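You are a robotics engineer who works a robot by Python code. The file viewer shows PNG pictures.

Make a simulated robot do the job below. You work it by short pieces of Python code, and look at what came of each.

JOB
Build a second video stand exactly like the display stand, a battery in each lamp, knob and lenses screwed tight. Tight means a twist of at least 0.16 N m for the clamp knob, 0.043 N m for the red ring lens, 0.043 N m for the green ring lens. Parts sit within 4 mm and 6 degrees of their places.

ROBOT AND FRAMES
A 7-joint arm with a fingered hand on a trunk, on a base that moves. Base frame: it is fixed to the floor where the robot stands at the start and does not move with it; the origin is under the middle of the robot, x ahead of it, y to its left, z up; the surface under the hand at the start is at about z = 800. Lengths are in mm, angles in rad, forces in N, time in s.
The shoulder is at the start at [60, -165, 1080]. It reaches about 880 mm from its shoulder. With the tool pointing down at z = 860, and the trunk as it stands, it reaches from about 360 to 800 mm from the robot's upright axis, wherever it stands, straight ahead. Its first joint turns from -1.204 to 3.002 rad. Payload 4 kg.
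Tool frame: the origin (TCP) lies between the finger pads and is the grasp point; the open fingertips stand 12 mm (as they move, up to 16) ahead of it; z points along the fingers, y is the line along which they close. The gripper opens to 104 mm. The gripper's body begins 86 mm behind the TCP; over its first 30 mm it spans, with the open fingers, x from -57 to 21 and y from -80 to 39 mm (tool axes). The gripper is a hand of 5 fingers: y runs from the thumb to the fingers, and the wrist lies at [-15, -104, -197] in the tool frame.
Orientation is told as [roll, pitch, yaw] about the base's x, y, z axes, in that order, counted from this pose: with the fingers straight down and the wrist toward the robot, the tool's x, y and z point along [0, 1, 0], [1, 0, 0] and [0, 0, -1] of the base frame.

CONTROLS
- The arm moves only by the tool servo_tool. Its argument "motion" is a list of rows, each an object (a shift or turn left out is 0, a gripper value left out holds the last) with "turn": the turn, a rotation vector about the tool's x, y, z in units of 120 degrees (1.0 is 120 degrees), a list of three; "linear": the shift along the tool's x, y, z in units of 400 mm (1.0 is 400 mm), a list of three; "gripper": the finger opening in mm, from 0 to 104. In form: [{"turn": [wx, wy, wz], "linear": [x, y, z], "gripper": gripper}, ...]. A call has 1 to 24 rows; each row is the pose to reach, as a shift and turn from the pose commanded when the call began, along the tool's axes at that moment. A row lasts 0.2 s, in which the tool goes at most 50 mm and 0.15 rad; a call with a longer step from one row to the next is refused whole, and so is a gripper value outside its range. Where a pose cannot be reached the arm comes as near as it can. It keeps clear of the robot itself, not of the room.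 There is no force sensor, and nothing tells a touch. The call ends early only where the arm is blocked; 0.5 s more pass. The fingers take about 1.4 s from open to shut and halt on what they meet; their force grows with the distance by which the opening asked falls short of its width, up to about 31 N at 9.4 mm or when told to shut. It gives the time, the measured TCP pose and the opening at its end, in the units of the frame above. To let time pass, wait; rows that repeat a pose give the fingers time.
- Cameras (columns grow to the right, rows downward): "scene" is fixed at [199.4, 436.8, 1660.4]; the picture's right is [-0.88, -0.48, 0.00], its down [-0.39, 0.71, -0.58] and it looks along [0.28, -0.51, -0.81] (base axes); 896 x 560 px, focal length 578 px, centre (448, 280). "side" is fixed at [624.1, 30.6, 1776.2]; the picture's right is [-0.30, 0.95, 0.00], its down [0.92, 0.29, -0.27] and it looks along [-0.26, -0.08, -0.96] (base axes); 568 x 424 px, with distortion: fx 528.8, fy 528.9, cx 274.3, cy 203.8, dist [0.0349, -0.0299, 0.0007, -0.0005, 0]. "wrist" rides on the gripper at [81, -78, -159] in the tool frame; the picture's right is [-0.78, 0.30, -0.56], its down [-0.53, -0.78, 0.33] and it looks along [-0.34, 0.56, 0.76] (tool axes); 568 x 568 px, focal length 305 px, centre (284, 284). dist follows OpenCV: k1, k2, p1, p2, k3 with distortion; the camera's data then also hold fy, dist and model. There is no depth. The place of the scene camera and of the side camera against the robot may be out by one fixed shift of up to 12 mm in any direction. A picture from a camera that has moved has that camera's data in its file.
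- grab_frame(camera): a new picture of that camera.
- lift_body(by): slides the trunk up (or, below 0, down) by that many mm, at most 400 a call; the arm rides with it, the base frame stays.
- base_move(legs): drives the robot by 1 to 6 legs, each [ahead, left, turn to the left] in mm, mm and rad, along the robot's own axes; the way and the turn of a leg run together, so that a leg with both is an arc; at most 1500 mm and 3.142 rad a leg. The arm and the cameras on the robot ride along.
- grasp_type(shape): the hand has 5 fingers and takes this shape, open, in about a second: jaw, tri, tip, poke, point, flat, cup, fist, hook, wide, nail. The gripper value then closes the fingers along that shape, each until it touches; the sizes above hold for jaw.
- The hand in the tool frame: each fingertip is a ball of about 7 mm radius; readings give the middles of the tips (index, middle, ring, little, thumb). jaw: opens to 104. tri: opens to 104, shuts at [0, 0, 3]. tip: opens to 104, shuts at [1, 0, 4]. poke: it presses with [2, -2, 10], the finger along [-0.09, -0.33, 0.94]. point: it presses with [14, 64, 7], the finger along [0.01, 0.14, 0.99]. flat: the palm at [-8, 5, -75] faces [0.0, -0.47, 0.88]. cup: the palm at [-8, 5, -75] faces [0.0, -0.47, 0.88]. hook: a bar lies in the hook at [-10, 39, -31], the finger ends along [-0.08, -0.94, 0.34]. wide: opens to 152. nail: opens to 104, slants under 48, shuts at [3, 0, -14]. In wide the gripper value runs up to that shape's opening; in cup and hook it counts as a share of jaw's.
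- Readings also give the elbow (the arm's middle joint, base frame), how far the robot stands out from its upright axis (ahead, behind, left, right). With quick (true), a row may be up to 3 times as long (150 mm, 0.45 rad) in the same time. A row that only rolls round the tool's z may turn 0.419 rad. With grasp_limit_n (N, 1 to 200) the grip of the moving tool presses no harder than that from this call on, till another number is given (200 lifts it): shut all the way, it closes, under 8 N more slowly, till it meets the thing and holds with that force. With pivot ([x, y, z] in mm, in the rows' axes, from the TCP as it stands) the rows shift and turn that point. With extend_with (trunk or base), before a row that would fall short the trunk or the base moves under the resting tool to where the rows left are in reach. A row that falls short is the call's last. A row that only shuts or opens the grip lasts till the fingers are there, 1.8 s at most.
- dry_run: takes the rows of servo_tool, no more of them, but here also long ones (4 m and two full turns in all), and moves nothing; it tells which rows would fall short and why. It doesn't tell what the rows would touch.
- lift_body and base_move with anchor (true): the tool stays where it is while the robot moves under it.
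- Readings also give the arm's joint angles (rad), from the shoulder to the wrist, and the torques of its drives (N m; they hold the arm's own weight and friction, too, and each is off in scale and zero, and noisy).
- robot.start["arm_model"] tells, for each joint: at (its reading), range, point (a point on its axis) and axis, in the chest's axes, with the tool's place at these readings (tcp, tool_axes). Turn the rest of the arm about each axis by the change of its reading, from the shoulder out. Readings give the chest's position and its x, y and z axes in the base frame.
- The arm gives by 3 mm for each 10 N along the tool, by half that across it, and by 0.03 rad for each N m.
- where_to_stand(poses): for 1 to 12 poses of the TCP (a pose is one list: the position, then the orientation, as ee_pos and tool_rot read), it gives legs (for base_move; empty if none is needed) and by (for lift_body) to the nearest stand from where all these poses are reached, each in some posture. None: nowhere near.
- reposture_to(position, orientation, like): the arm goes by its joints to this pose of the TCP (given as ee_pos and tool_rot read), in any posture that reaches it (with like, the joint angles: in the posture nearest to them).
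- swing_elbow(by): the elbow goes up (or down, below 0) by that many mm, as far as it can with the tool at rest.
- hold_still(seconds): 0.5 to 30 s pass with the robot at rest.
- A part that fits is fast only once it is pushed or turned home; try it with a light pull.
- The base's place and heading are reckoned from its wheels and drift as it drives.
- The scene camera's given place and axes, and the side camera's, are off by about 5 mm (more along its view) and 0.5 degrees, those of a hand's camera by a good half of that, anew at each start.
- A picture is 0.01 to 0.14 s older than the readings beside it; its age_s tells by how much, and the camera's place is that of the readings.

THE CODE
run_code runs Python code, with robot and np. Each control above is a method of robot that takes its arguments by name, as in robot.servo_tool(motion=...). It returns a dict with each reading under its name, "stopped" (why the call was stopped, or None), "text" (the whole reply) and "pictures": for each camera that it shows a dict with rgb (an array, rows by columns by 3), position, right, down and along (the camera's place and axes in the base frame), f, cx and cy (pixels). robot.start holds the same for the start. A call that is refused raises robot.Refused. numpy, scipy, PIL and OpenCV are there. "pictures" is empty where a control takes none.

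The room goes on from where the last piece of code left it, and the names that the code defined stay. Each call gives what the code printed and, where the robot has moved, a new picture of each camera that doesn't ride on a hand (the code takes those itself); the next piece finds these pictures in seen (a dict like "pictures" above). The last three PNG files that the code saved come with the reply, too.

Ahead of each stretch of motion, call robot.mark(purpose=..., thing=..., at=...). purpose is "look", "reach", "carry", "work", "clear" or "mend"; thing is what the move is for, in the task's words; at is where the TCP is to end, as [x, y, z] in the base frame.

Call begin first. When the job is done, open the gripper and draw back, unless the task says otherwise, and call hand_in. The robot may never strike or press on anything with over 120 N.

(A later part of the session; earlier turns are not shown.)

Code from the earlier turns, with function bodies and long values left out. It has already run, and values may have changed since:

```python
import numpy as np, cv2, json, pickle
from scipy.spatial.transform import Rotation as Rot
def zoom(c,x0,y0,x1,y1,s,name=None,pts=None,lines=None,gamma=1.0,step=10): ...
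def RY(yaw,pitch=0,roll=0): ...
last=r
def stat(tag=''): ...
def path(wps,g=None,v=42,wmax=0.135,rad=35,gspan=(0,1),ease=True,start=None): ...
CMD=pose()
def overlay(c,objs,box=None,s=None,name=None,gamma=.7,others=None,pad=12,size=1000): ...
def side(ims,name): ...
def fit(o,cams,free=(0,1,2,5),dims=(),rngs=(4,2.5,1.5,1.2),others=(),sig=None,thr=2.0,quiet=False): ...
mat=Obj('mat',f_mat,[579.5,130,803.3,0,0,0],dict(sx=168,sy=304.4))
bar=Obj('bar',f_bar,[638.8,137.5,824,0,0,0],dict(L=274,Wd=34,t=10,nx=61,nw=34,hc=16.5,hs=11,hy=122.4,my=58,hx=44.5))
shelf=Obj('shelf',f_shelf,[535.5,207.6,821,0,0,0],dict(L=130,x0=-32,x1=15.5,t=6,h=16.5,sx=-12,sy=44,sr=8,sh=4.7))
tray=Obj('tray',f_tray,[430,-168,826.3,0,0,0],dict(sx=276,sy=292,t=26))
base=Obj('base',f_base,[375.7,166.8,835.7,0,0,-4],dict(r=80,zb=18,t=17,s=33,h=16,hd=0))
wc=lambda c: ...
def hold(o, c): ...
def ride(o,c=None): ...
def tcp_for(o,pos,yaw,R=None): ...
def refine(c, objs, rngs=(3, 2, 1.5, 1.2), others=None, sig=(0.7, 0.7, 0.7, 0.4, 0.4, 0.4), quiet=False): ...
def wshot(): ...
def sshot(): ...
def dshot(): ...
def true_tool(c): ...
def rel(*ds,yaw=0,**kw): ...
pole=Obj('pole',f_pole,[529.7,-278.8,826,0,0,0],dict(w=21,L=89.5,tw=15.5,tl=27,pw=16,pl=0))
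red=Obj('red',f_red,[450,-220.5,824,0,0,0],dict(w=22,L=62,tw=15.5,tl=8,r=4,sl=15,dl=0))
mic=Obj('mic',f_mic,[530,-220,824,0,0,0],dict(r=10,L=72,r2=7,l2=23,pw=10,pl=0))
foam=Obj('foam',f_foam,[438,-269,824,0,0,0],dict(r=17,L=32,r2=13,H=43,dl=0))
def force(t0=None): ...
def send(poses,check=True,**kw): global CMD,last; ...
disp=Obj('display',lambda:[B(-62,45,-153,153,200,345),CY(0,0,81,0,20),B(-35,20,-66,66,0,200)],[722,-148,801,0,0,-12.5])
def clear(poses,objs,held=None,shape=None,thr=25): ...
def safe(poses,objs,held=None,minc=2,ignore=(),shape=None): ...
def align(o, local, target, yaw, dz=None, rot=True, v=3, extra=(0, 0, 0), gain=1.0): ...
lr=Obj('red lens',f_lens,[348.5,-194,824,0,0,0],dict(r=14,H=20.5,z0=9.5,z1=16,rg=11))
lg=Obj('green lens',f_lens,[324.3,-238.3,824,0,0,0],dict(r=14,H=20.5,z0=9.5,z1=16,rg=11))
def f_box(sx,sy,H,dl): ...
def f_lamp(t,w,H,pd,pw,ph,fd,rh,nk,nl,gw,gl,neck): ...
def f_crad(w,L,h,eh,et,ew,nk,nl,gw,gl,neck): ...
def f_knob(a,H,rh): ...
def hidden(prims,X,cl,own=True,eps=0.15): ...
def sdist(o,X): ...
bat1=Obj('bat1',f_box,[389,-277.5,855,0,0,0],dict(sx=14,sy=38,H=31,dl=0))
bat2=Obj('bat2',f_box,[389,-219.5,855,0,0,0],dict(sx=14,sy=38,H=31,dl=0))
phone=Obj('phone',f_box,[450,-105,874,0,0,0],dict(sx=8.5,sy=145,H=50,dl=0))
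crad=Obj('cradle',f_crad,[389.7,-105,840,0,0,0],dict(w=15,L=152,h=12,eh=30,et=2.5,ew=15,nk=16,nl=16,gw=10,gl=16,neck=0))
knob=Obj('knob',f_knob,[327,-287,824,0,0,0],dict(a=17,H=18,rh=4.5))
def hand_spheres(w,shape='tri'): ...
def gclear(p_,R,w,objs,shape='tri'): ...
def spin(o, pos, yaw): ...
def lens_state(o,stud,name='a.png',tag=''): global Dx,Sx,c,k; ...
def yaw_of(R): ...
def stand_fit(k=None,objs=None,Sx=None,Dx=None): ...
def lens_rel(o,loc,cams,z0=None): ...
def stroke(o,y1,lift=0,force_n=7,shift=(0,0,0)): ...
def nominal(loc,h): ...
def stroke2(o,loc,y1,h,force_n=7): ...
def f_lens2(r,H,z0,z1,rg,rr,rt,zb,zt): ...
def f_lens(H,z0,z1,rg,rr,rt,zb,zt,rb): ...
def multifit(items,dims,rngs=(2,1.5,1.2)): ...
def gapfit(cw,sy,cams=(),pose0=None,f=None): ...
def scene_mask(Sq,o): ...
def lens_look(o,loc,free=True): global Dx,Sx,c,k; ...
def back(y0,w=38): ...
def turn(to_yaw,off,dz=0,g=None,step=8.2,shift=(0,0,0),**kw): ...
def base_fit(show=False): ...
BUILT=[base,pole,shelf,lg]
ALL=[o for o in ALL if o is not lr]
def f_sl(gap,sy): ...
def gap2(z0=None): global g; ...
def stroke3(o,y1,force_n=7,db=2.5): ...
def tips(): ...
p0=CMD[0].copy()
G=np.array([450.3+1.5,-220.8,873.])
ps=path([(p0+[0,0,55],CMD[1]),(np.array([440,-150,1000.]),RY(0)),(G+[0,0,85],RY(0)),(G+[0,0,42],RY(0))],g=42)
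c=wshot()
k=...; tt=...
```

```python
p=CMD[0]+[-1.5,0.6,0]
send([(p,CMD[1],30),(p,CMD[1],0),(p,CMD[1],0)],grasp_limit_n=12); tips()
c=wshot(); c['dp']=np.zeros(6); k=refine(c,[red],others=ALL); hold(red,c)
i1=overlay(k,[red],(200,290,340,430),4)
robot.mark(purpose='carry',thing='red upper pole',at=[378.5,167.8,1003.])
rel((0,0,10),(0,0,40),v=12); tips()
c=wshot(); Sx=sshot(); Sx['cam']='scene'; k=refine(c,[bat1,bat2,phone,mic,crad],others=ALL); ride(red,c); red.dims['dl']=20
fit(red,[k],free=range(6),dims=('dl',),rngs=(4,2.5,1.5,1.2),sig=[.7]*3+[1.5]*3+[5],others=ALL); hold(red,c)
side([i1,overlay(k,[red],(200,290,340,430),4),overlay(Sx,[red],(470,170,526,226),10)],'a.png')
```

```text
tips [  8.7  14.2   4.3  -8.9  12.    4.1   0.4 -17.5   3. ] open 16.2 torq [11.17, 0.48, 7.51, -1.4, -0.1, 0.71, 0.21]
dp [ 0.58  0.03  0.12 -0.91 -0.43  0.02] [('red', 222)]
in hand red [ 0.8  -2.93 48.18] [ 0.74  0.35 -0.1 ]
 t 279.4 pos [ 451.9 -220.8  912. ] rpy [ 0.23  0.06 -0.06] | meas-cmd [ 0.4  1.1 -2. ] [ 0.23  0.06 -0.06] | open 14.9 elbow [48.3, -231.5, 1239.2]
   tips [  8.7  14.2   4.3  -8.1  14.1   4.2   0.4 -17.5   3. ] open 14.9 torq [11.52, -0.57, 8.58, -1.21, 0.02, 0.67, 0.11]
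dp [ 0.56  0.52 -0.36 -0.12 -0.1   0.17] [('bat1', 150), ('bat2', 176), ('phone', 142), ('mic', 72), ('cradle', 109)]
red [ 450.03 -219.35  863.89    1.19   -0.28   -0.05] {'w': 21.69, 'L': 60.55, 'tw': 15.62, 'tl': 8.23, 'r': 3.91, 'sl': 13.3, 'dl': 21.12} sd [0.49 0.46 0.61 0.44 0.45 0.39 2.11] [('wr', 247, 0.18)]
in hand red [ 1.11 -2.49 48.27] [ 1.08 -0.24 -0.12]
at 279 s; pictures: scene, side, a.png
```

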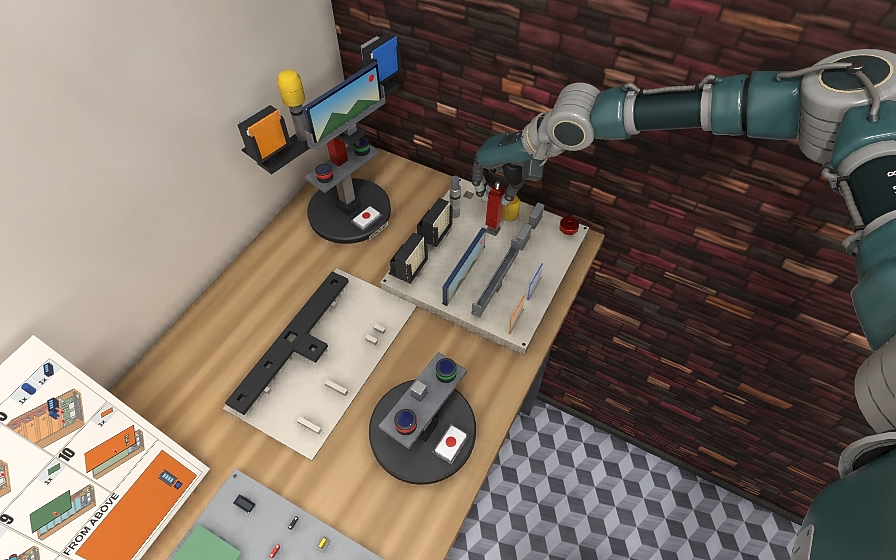

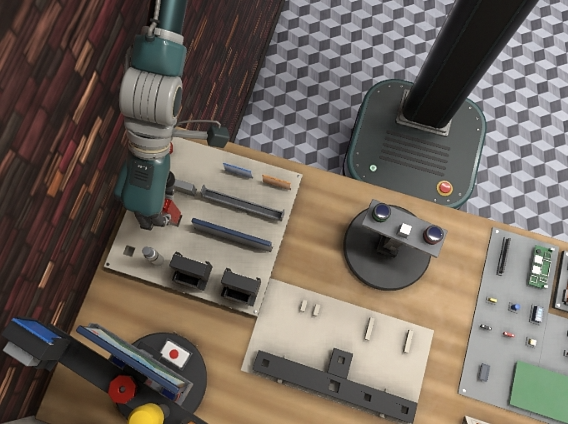

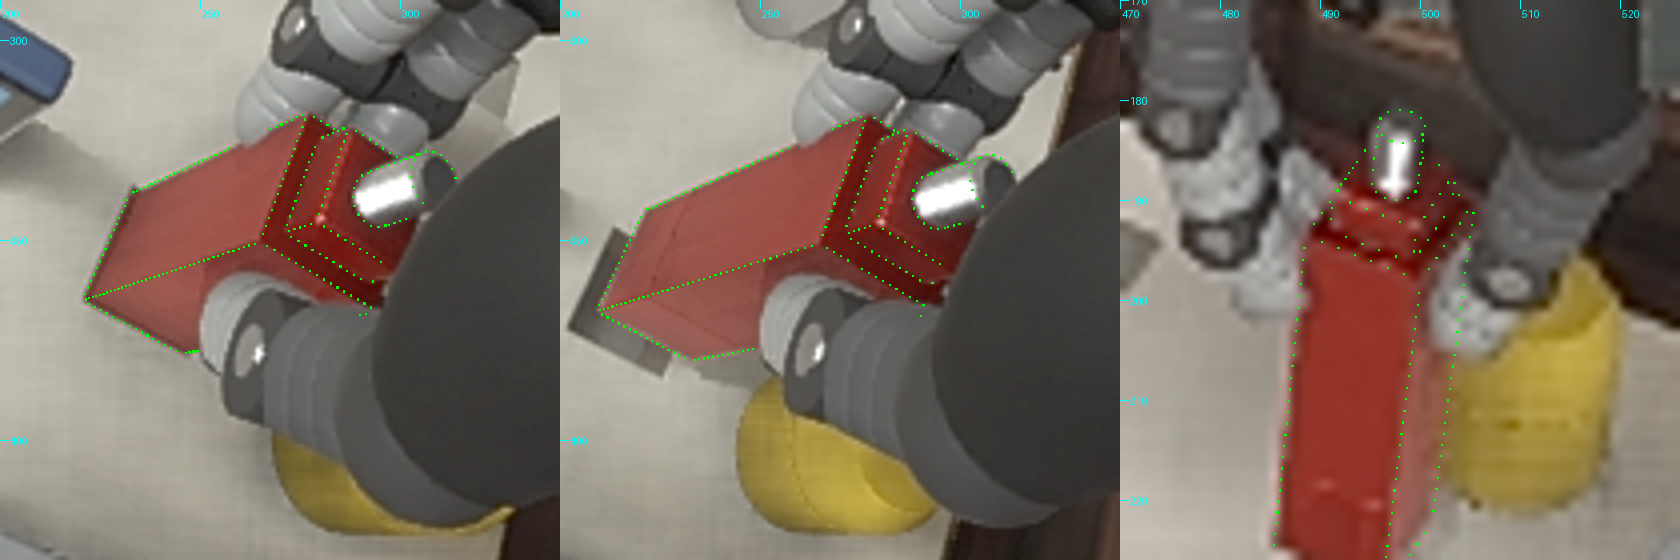

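```python
red.dims['dl']=20.3
ALL.remove(red)
tgt=np.array([378.5,167.7,953.7+20.3+7]); pT,RT=tcp_for(red,tgt,-5.0)
p0=CMD[0].copy()
ps=path([(np.array([p0[0],p0[1],1010.]),CMD[1]),(pT+[0,-60,28],RT),(pT+[0,0,24],RT),(pT,RT)])
safe(ps,ALL+BUILT+[disp],red)
send(ps); stat(); tips()
c=wshot(); Sx=sshot(); Sx['cam']='scene'; Dx=dshot(); Dx['cam']='side'
k=refine(c,[base,shelf,lr,lg,mat,bar],others=BUILT+[red,mat,bar]); ride(red,c)
fit(red,[k],free=range(6),rngs=(2.5,1.5,1.2),sig=[.5]*3+[1]*3,others=BUILT); hold(red,c)
print(red.w([0,0,-20.3]),pole.w([0,0,117.4]))
side([overlay(k,[red,pole,shelf,lr,lg,base],(180,290,330,440),6),overlay(Sx,[red,pole,shelf],(385,335,460,410),12)],'a.png')
```

```text
14 rows; clearance {'foam': (21.0, 'held', 0), 'pole': (7.5, 'held', 13), 'green lens': (21.2, 'held', 13), 'red lens': (21.0, 'held', 13)}
 t 282.6 pos [ 382.2  166.  1029.9] rpy [-0.86  0.52 -4.64] | meas-cmd [ 1.03 -1.28  0.63] [0.25 0.25 0.24] | open 15.9 elbow [194.1, -138.3, 1288.1]
   tips [  8.7  14.2   4.3  -7.6  13.3   4.4   1.  -18.1   3.8] open 15.9 torq [13.71, -2.67, 8.03, -1.08, -0.75, -0.06, 0.16]
dp [ 0.91 -0.51 -0.89  0.25  0.12 -0.  ] [('base', 126), ('shelf', 193), ('red lens', 243), ('green lens', 154), ('mat', 69), ('bar', 231)]
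red [380.68 166.27 980.55   0.46   1.04  -5.36] {'w': 21.69, 'L': 60.55, 'tw': 15.62, 'tl': 8.23, 'r': 3.91, 'sl': 13.3, 'dl': 20.3} sd [0.21 0.24 0.67 0.15 0.16 0.35] [('wr', 248, 0.18)]
in hand red [ 1.21 -2.48 48.46] [ 1.05  0.36 -0.7 ]
[380.33 166.47 960.25] [378.72 167.61 953.67]
at 283 s; pictures: scene, side, a.png
```

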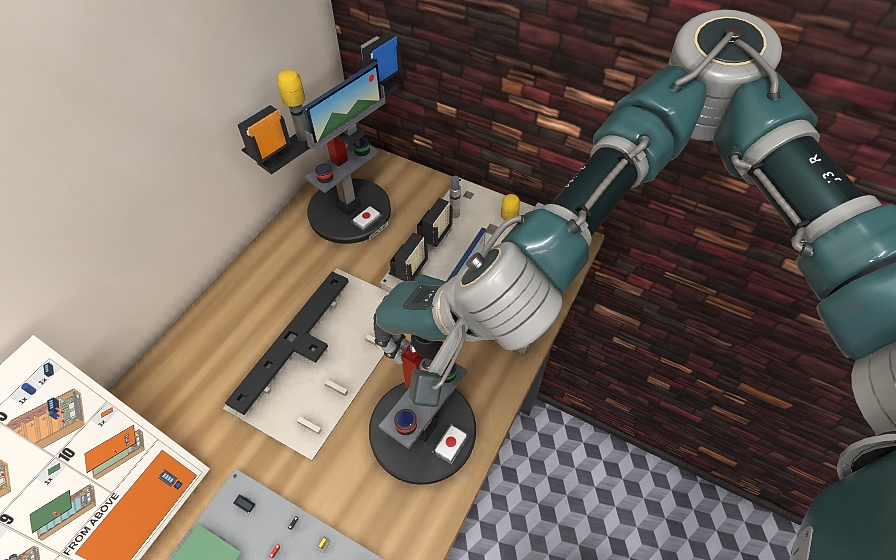

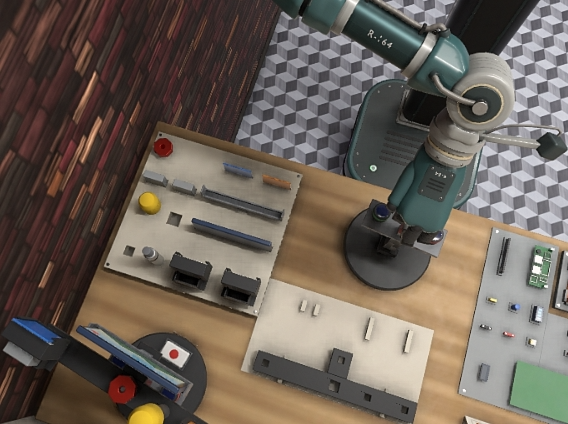

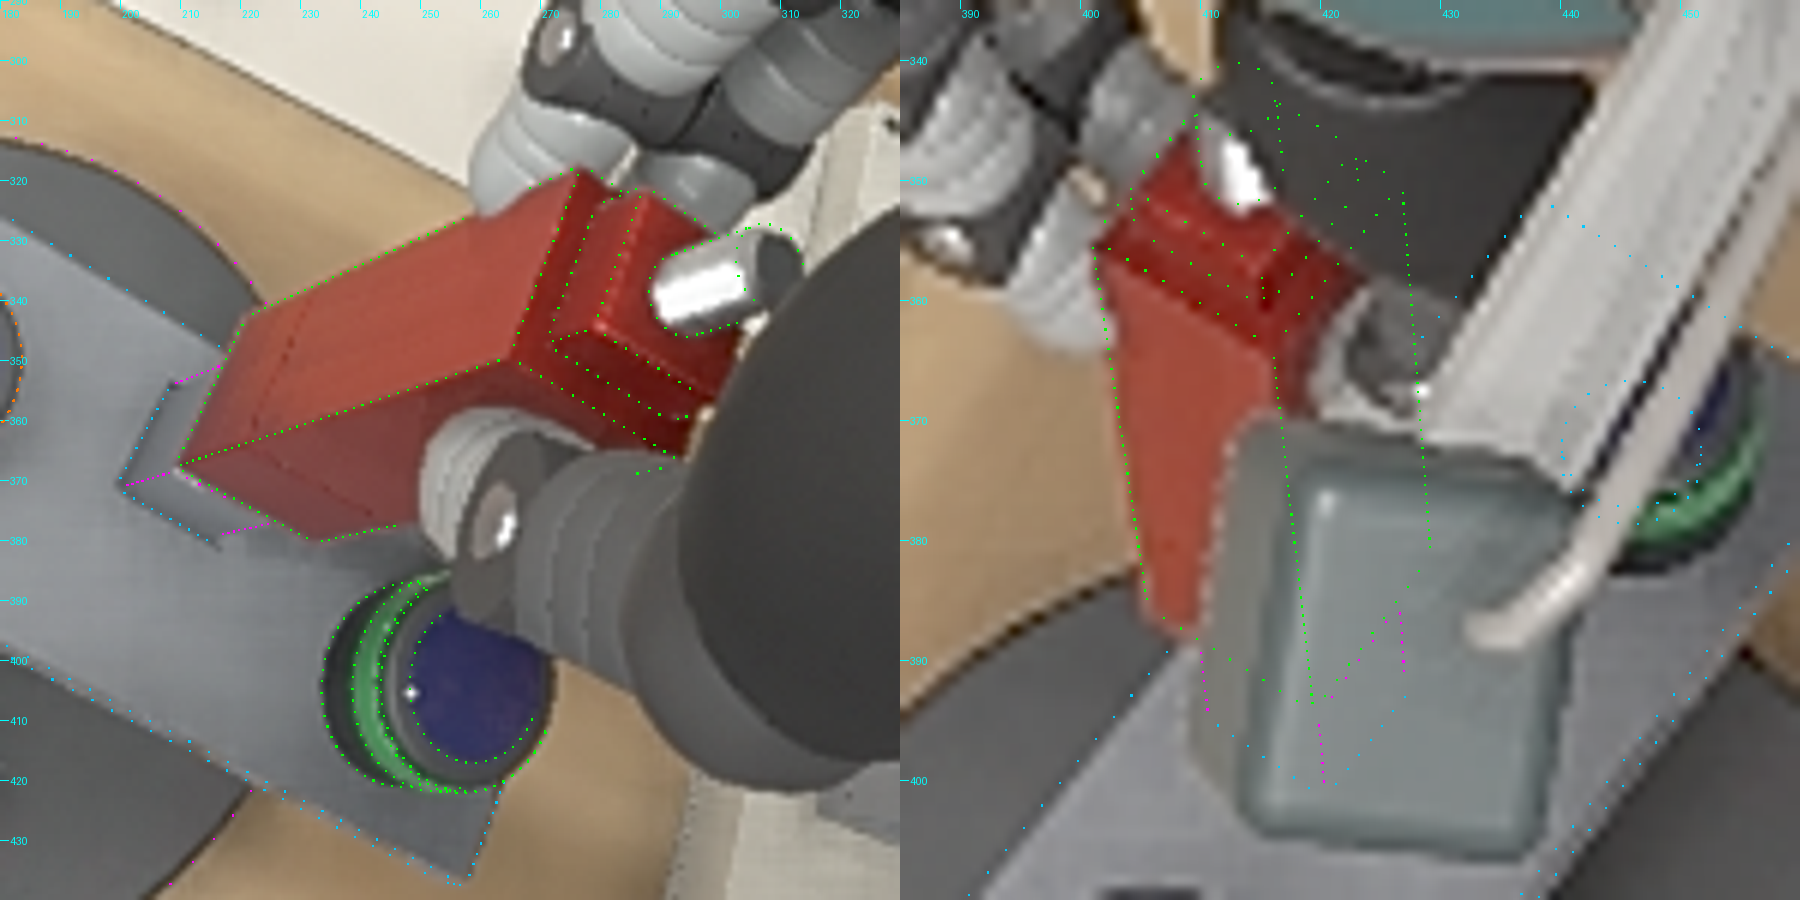

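```python
TEN=np.array([378.5,167.65])
align(red,[0,0,-20.3],TEN,-5.3,[-1,-4]); 
def lookred():
    global c,k,Sx,Dx
    c=wshot(); Sx=sshot(); Sx['cam']='scene'; Dx=dshot(); Dx['cam']='side'
    k=refine(c,[base,shelf,lr,lg,mat,bar],others=BUILT+[red,mat,bar]); ride(red,c)
    fit(red,[k],free=range(6),rngs=(2.5,1.5,1.2),sig=[.5]*3+[1]*3,others=BUILT)
    tt=true_tool(c); print('foot',red.w([0,0,-20.3]),'inhand',tt[1].T@(red.pose[:3]-tt[0]),'cmd',CMD[0],'F',force()); tips()
    return overlay(k,[red,pole,shelf,lr,lg,base],(180,290,330,440),6,'a.png')
TQ0=np.array(last['joint torques'])
lookred()
```

```text
correct [-3.02  1.85  0.06] [-0.55 -0.99  0.06]
 t 284.2 pos [ 379.1  169.1 1024.3] rpy [-1.2  -0.52 -4.81] | meas-cmd [ 0.95 -0.03 -1.03] [0.37 0.24 0.01] | open 15.9 elbow [195.4, -133.4, 1287.9]
dp [ 1.96 -0.62  0.65  0.25  0.05  0.09] [('base', 146), ('shelf', 197), ('red lens', 249), ('green lens', 130), ('mat', 66), ('bar', 230)]
red [379.28 169.15 975.85   0.02  -0.06  -5.27] {'w': 21.69, 'L': 60.55, 'tw': 15.62, 'tl': 8.23, 'r': 3.91, 'sl': 13.3, 'dl': 20.3} sd [0.16 0.18 0.43 0.13 0.12 0.32] [('wr', 247, 0.17)]
foot [379.3  169.15 955.55] inhand [ 1.14 -2.43 48.5 ] cmd [ 378.15  169.13 1025.33] F [-0. -0. -0.]
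   tips [  8.7  14.2   4.3  -7.6  13.3   4.4   1.  -18.1   3.8] open 15.9 torq [13.01, -1.54, 7.53, -0.62, -0.91, -0.03, 0.15]
at 284 s; pictures: scene, side, a.png
```

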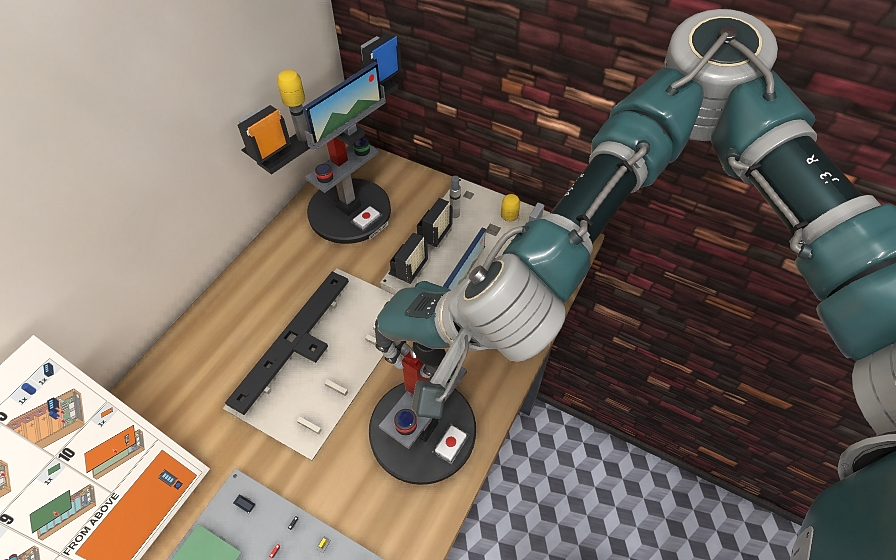

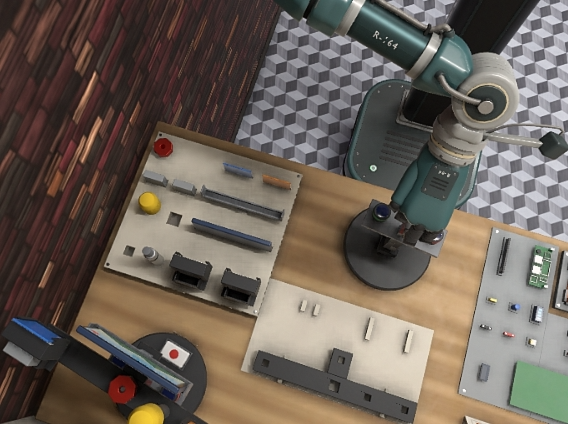

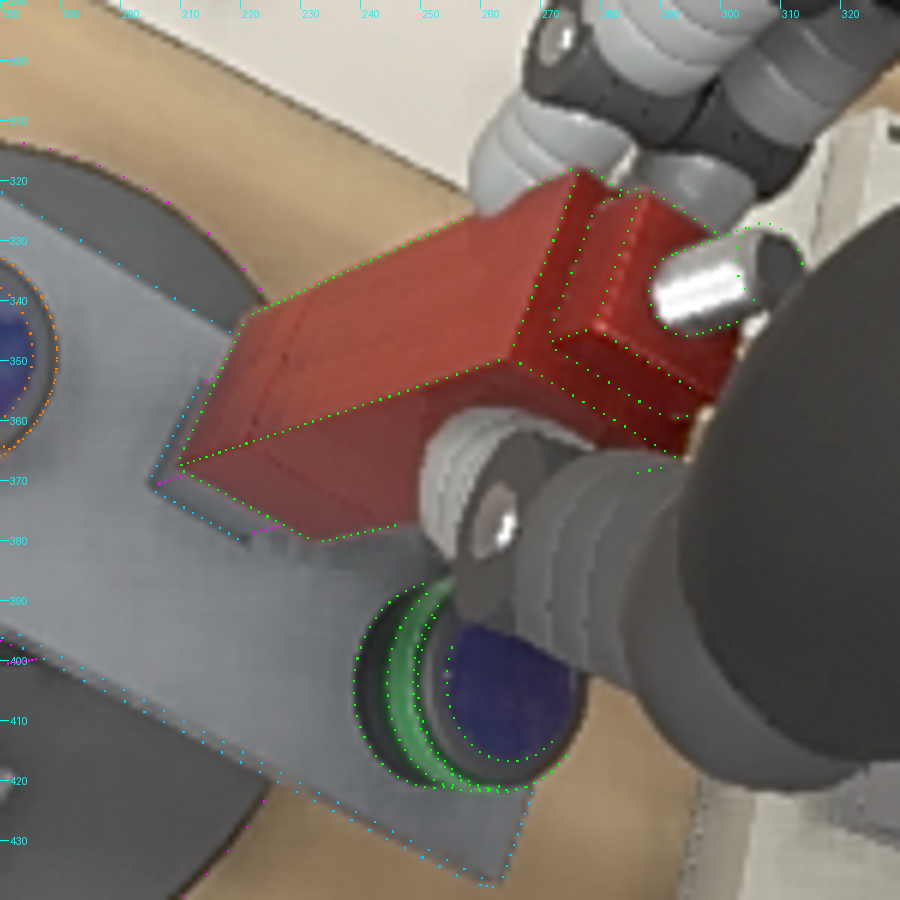

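```python
TQ0=np.array(last['joint torques'])
align(red,[0,0,-20.3],TEN,-5.3,[-0.3,-1,-7],rot=False,gain=0.9,v=2); 
lookred()
```

```text
correct [-0.72 -1.35  0.  ] [0. 0. 0.]
 t 285.6 pos [ 378.4  167.8 1018. ] rpy [-1.2  -0.63 -4.81] | meas-cmd [ 0.97  0.02 -0.33] [0.36 0.13 0.01] | open 15.9 elbow [194.3, -135.7, 1283.7]
dp [ 0.87 -0.76  0.7   0.22  0.13  0.06] [('base', 150), ('shelf', 200), ('red lens', 254), ('green lens', 119), ('mat', 65), ('bar', 231)]
red [378.42 167.07 969.76  -0.16  -0.97  -5.25] {'w': 21.69, 'L': 60.55, 'tw': 15.62, 'tl': 8.23, 'r': 3.91, 'sl': 13.3, 'dl': 20.3} sd [0.17 0.19 0.46 0.12 0.12 0.33] [('wr', 251, 0.17)]
foot [378.76 166.98 949.46] inhand [ 1.01 -1.74 48.52] cmd [ 377.43  167.78 1018.33] F [ 0.15 -1.33  0.77]
   tips [  8.7  14.2   4.3  -7.6  13.3   4.4   1.  -18.1   3.8] open 15.9 torq [12.8, -2.45, 7.35, -0.39, -0.7, -0.18, 0.2]
at 286 s; pictures: scene, side, a.png
```

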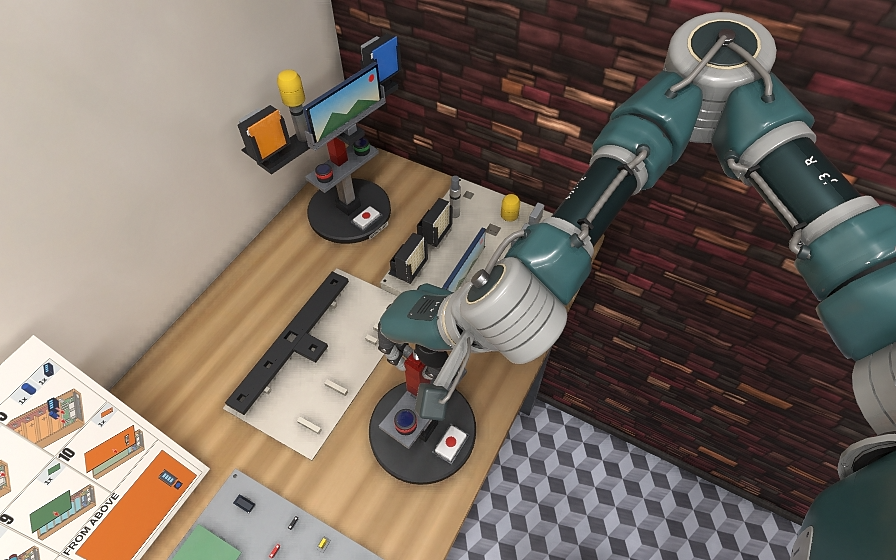

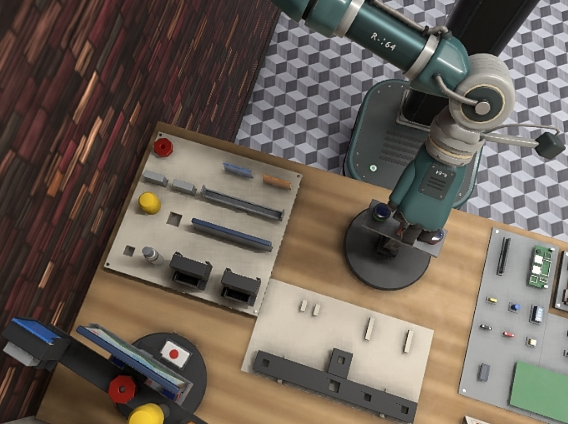

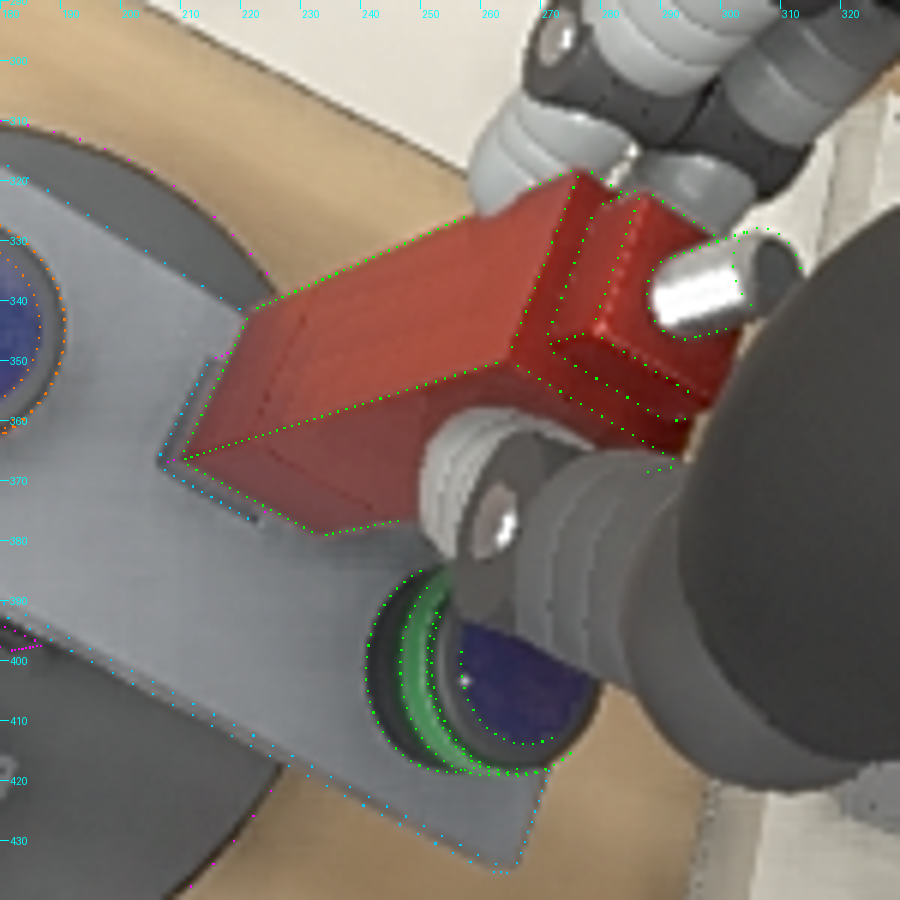

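```python
rel((0.3,0.3,-15),v=4); lookred()
```

```text
t 287.0 pos [ 376.9  166.7 1004.4] rpy [-1.2  -0.63 -4.81] | meas-cmd [-0.83 -1.38  1.07] [0.36 0.13 0.01] | open 15.9 elbow [199.2, -130.8, 1275.8]
dp [ 2.24  0.57 -0.74  0.23  0.16  0.04] [('base', 157), ('shelf', 200), ('red lens', 269), ('green lens', 80), ('mat', 65), ('bar', 230)]
red [378.04 167.9  954.55  -0.14  -0.41  -5.52] {'w': 21.69, 'L': 60.55, 'tw': 15.62, 'tl': 8.23, 'r': 3.91, 'sl': 13.3, 'dl': 20.3} sd [0.27 0.3  0.72 0.36 0.36 0.35] [('wr', 217, 0.19)]
foot [378.18 167.84 934.25] inhand [ 1.21 -2.43 48.65] cmd [ 377.73  168.08 1003.33] F [ 1.62  0.38 -0.38]
   tips [  8.7  14.2   4.3  -7.6  13.3   4.4   1.  -18.1   3.8] open 15.9 torq [12.9, -1.54, 7.2, -0.15, -0.57, -0.05, 0.17]
at 287 s; pictures: scene, side, a.png
```

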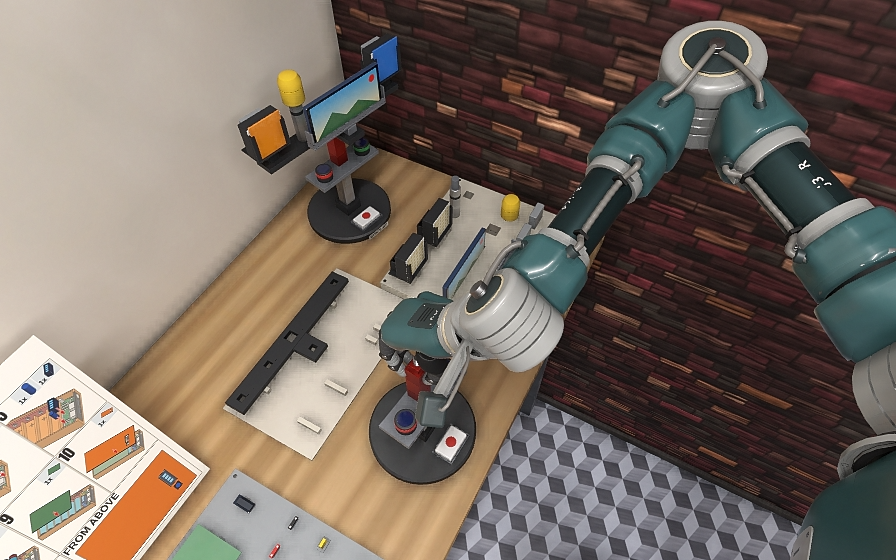

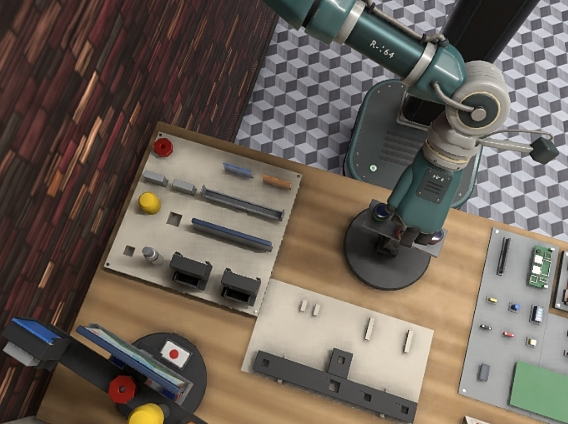

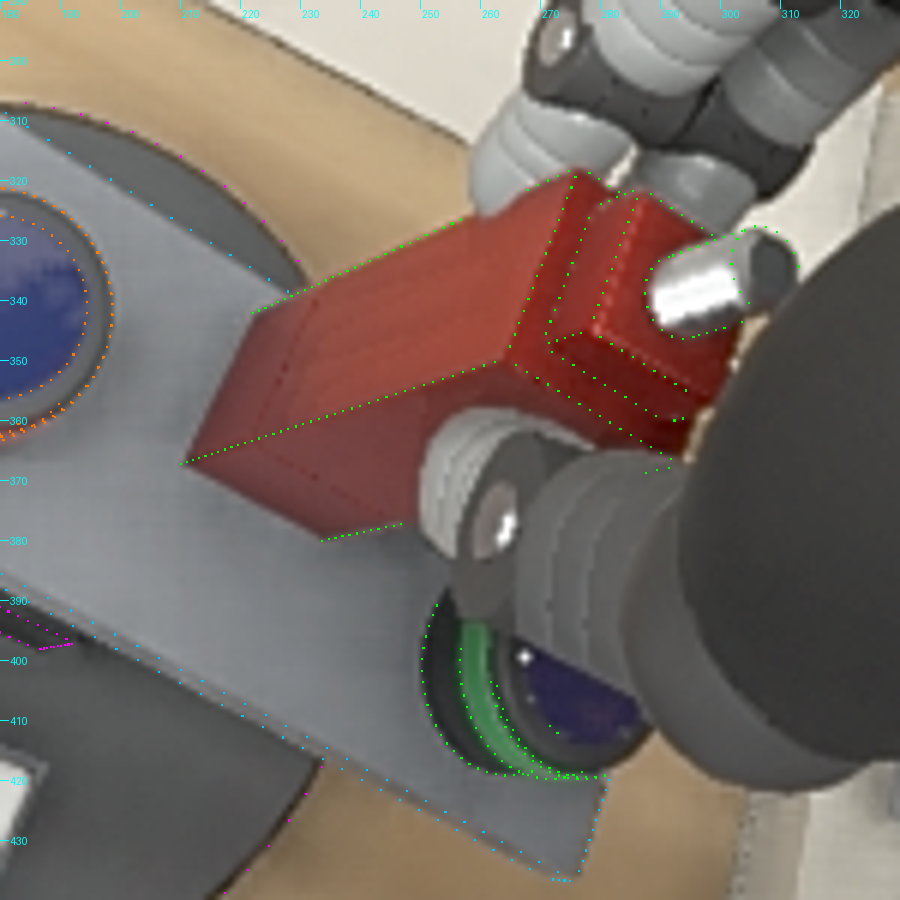

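```python
robot.mark(purpose='work',thing='red upper pole',at=(CMD[0]+[0,0,-3]).tolist())
p=CMD[0].copy(); R=CMD[1]
send([(p+[0,0,-1],R,0),(p+[0,0,-3],R,0),(p+[0,0,-6],R,0),(p+[0,0,-9],R,0),(p+[0,0,-9],R,0)],grasp_limit_n=18); stat(); lookred()
```

```text
t 288.1 pos [ 380.   168.6 1001.1] rpy [-1.09 -1.03 -4.64] | meas-cmd [2.27 0.52 6.77] [ 0.44 -0.28  0.18] | open 15.1 elbow [198.1, -132.3, 1274.6]
dp [ 0.46 -1.65 -0.76  0.33  0.08 -0.02] [('base', 157), ('shelf', 183), ('red lens', 272), ('green lens', 76), ('mat', 66), ('bar', 226)]
red [378.85 167.15 952.33   0.11   0.12  -6.62] {'w': 21.69, 'L': 60.55, 'tw': 15.62, 'tl': 8.23, 'r': 3.91, 'sl': 13.3, 'dl': 20.3} sd [0.31 0.37 0.46 0.33 0.33 0.37] [('wr', 202, 0.15)]
foot [378.81 167.19 932.03] inhand [-0.33 -2.38 48.46] cmd [377.73 168.08 994.33] F [-1.02 -2.71 14.68]
   tips [  7.8  14.4   4.   -9.7  12.1   3.6   0.2 -17.9   2.8] open 15.1 torq [7.2, -3.05, 2.75, -0.52, 0.95, 0.33, 0.05]
at 288 s; pictures: scene, side, a.png
```

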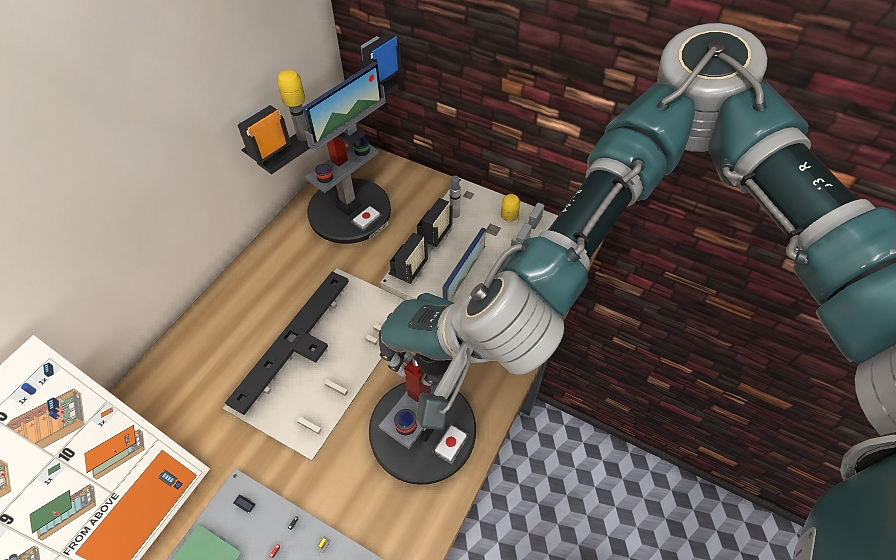

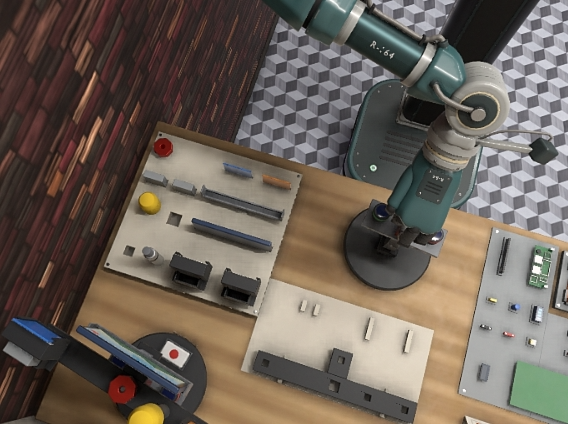

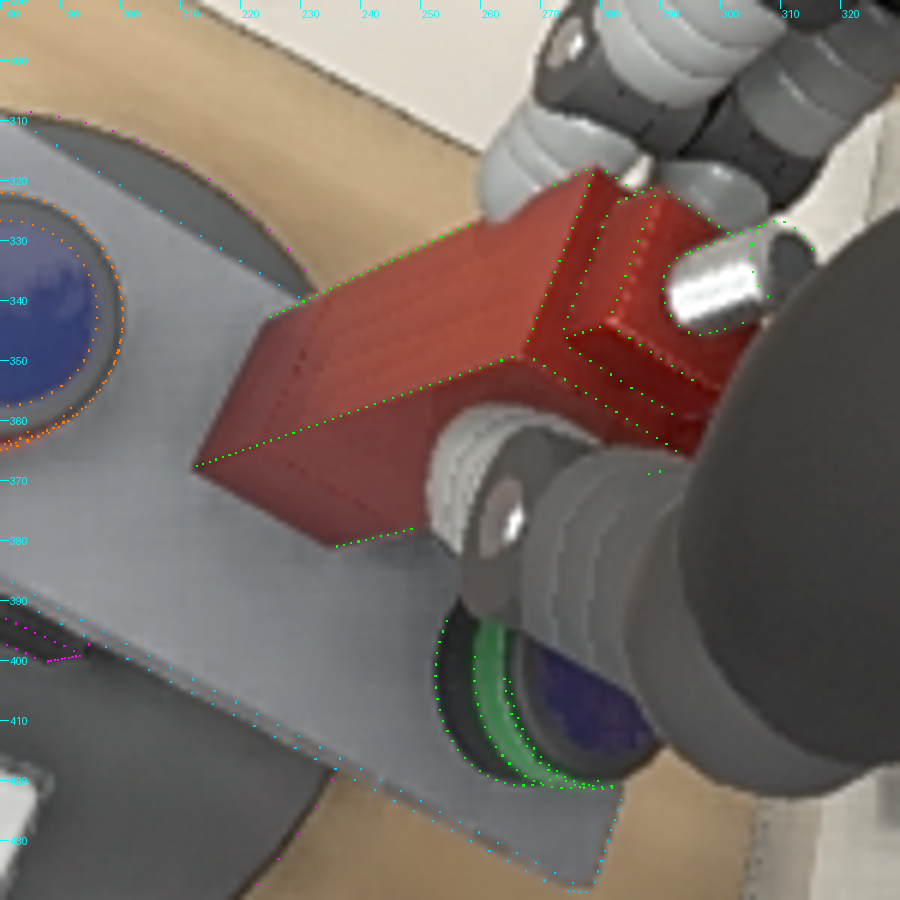

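```python
send([(p+[0,0,-11],R,0),(p+[0,0,-12.5],R,0),(p+[0,0,-12.5],R,0)]); stat(); lookred()
send([(p+[0,0,-7],R,0),(p+[0,0,-3],R,0),(p+[0,0,-1],R,0),(p+[0,0,0.5],R,0)]); stat(); lookred()
```

```text
t 288.8 pos [ 380.4  168.6 1001.1] rpy [-1.03 -1.09 -4.7 ] | meas-cmd [ 2.67  0.52 10.27] [ 0.49 -0.34  0.13] | open 15.5 elbow [199.2, -133.0, 1270.9]
dp [ 0.68 -0.74 -0.42  0.29  0.03  0.04] [('base', 159), ('shelf', 184), ('red lens', 274), ('green lens', 79), ('mat', 65), ('bar', 229)]
red [379.06 166.84 951.67   0.15   0.25  -6.49] {'w': 21.69, 'L': 60.55, 'tw': 15.62, 'tl': 8.23, 'r': 3.91, 'sl': 13.3, 'dl': 20.3} sd [0.35 0.39 0.6  0.36 0.38 0.37] [('wr', 197, 0.14)]
foot [378.98 166.9  931.37] inhand [-0.84 -2.42 48.35] cmd [377.73 168.08 990.83] F [ 0.97 -0.74 18.59]
   tips [  7.8  14.4   4.   -9.7  12.1   3.6   0.2 -17.9   2.8] open 15.5 torq [5.21, -2.25, 0.29, -0.06, 1.56, 0.41, 0.04]
 t 289.9 pos [ 379.3  168.7 1002.7] rpy [-1.32 -0.4  -4.87] | meas-cmd [ 1.57  0.62 -1.13] [ 0.27  0.37 -0.05] | open 15.1 elbow [196.3, -133.7, 1272.5]
dp [ 1.55 -1.87 -1.02  0.31  0.02  0.06] [('base', 156), ('shelf', 187), ('red lens', 271), ('green lens', 86), ('mat', 66), ('bar', 229)]
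red [378.83 167.05 952.84   0.47   0.3   -6.74] {'w': 21.69, 'L': 60.55, 'tw': 15.62, 'tl': 8.23, 'r': 3.91, 'sl': 13.3, 'dl': 20.3} sd [0.33 0.4  0.48 0.35 0.35 0.37] [('wr', 208, 0.17)]
foot [378.75 167.23 932.54] inhand [ 0.82 -2.5  48.53] cmd [ 377.73  168.08 1003.83] F [ 2.64 -0.6  -3.63]
   tips [  9.2  13.8   4.1  -9.6  13.4   3.8   0.2 -17.9   2.8] open 15.1 torq [14.15, -2.14, 8.3, 0.34, -0.69, -0.01, 0.18]
at 290 s; pictures: scene, side, a.png
```

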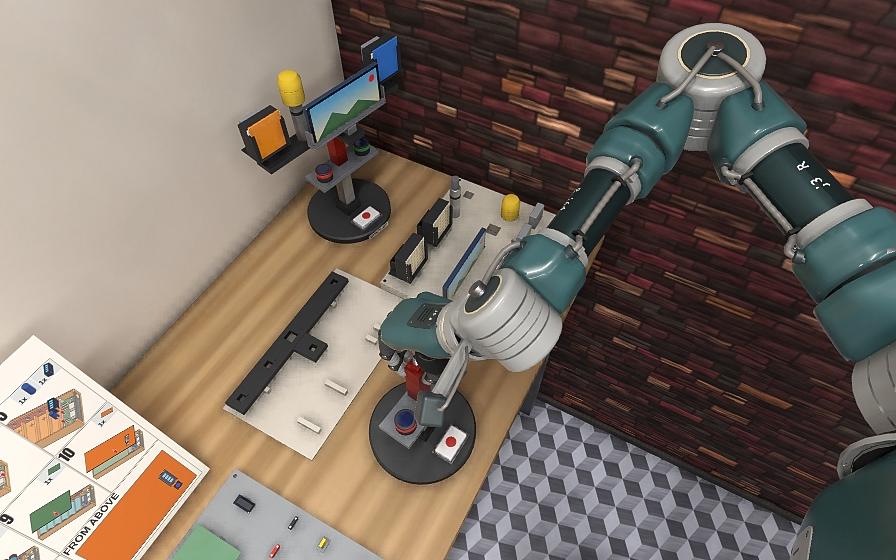

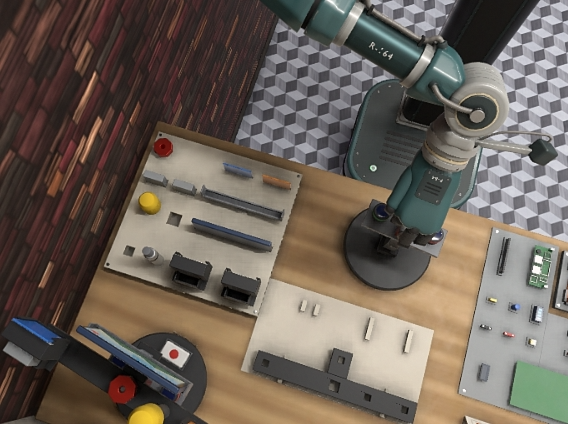

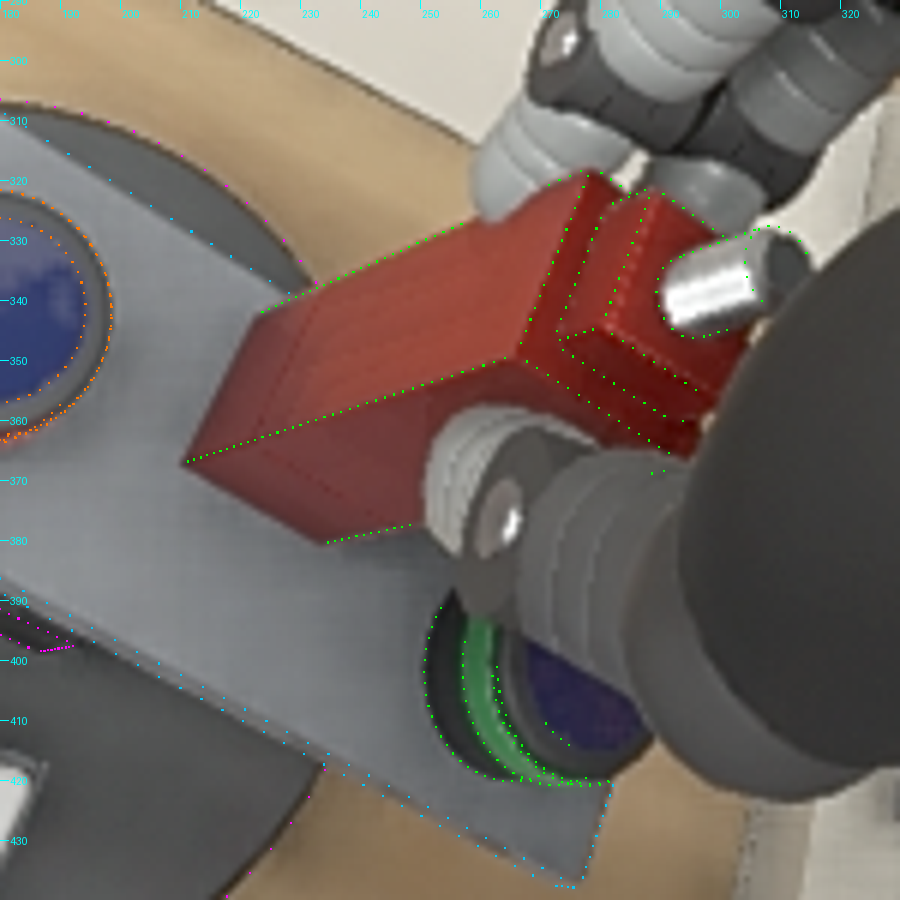

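```python
red.dims['dl']=18; red.pose[:]=[378.6,167.4,952.5,0,0,-6.0]; BUILT.append(red)
p0=CMD[0].copy(); R=CMD[1]
robot.mark(purpose='clear',thing='red upper pole',at=(p0+[0,0,60]).tolist())
send([(p0+[0,0,-1.5],R,40)])
GB=np.array([bar.pose[0]+(16.8-59.7)/2+1.0,139.45,823.6])
p0=CMD[0].copy()
ps=path([(p0+[0,0,62],R),(np.array([500,155,1050.]),RY(0)),(GB+[0,0,90],RY(0)),(GB+[0,0,30],RY(0))],g=96,gspan=(0.1,0.7))
safe(ps,ALL+BUILT+[disp,bar],minc=2)
robot.mark(purpose='reach',thing='crossbar',at=GB.tolist())
send(ps); stat(); tips()
c=wshot(); k=refine(c,[bar,mat],others=[bar,mat]); tt=true_tool(c); print(tt[0],CMD[0])
Sx=sshot(); Sx['cam']='scene'; Dx=dshot(); Dx['cam']='side'
overlay(k,[bar,mat],(60,150,460,550),2,'a.png')
```

```text
12 rows; clearance {'red': (-2.1, 'tip', 0), 'bar': (22.9, 'th', 11)}
Traceback (most recent call last):
  File "code105", line 9, in <module>
    safe(ps,ALL+BUILT+[disp,bar],minc=2)
    ~~~~^^^^^^^^^^^^^^^^^^^^^^^^^^^^^^^^
  File "code48", line 8, in safe
    if bad: raise RuntimeError('too close %s; nothing moved'%bad)
            ^^^^^^^^^^^^^^^^^^^^^^^^^^^^^^^^^^^^^^^^^^^^^^^^^^^^^
RuntimeError: too close {'red': (-2.1, 'tip', 0)}; nothing moved
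at 291 s; pictures: scene, side
```

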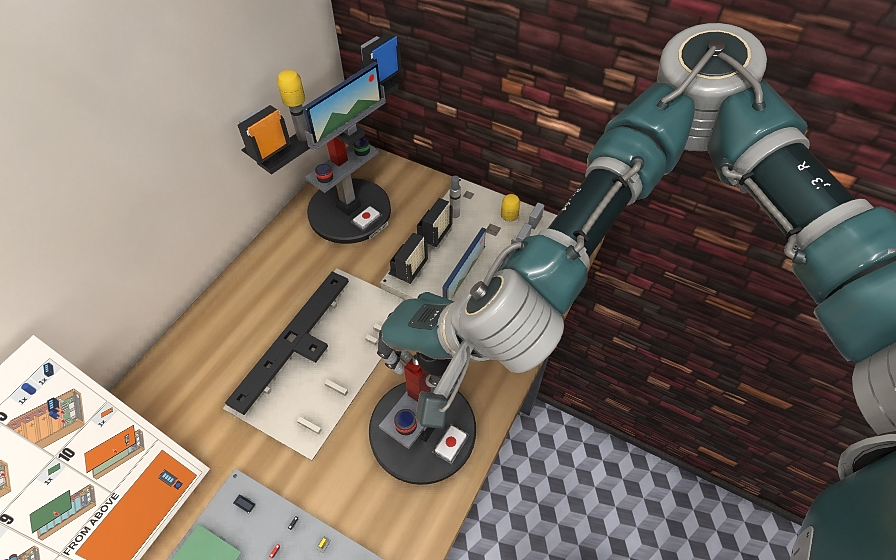

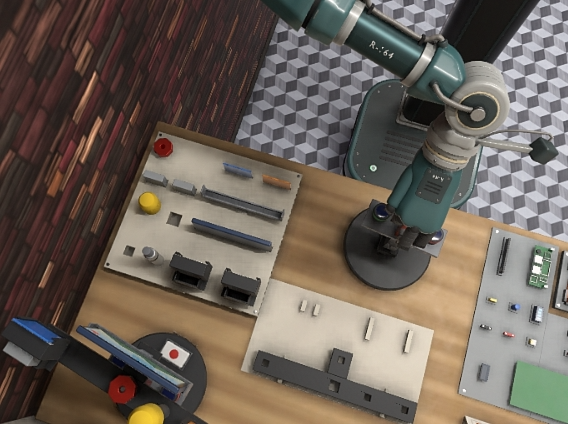

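```python
print(last['opening']); r=robot.grab_frame(camera='wrist'); print(r.keys()); print(r.get('opening'),r.get('fingertips'))
print([ (np.round(a[0],1).tolist(),a[2]) for a in ps])
```

```text
18.2
dict_keys(['stopped', 'text', 'taken', 'pictures'])
None None
[([377.7, 168.1, 1023.7], None), ([384.6, 167.3, 1054.9], 96), ([414.4, 164.2, 1060.0], 96), ([452.8, 160.0, 1055.5], 96), ([489.6, 156.0, 1047.9], 96), ([519.7, 152.4, 1027.4], 96), ([545.2, 149.1, 998.3], 96), ([570.8, 145.8, 969.2], 96), ([596.3, 142.5, 940.0], 96), ([615.7, 139.9, 908.5], 96), ([619.5, 139.4, 871.1], 96), ([619.5, 139.4, 853.6], 96)]
at 291 s; pictures: none, as the robot has not moved
```

```python
c=wshot(); zoom(c,180,260,380,460,4,'a.png'); print(r['text'])
```

```text
taken
at 291 s; pictures: a.png
```

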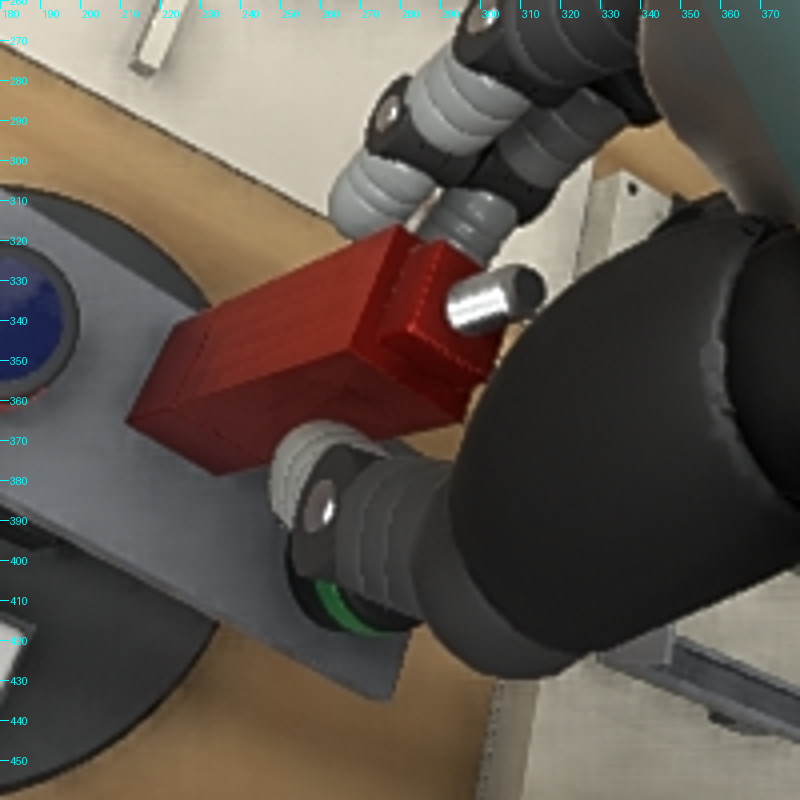

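```python
last['opening']=40
ps=path([(p0+[0,0,70],R),(np.array([500,155,1055.]),RY(0)),(GB+[0,0,90],RY(0)),(GB+[0,0,30],RY(0))],g=96,gspan=(0.1,0.7))
safe(ps,ALL+BUILT+[disp,bar],minc=2)
robot.mark(purpose='reach',thing='crossbar',at=GB.tolist())
send(ps); stat(); tips()
c=wshot(); k=refine(c,[bar,mat],others=[bar,mat]); tt=true_tool(c); print(tt[0],CMD[0])
Sx=sshot(); Sx['cam']='scene'; Dx=dshot(); Dx['cam']='side'
overlay(k,[bar,mat],(60,150,460,550),2,'a.png')
```

```text
12 rows; clearance {'red': (8.8, 'tip', 0), 'bar': (22.9, 'th', 11)}
 t 293.7 pos [620.  138.5 857.2] rpy [ 0.06  0.06 -0.46] | meas-cmd [ 0.53 -0.95  3.6 ] [ 0.06  0.06 -0.46] | open 96.1 elbow [259.0, -27.2, 1183.6]
   tips [  9.   54.9   3.7  -8.   55.1   4.   -0.4 -56.5   3.5] open 96.1 torq [19.06, -1.2, 6.76, -1.67, -0.44, 0.45, 0.12]
dp [ 0.8   0.7  -0.6   0.03  0.31  0.22] [('bar', 398), ('mat', 42)]
[620.2  139.04 855.86] [619.47 139.45 853.6 ]
at 294 s; pictures: scene, side, a.png
```

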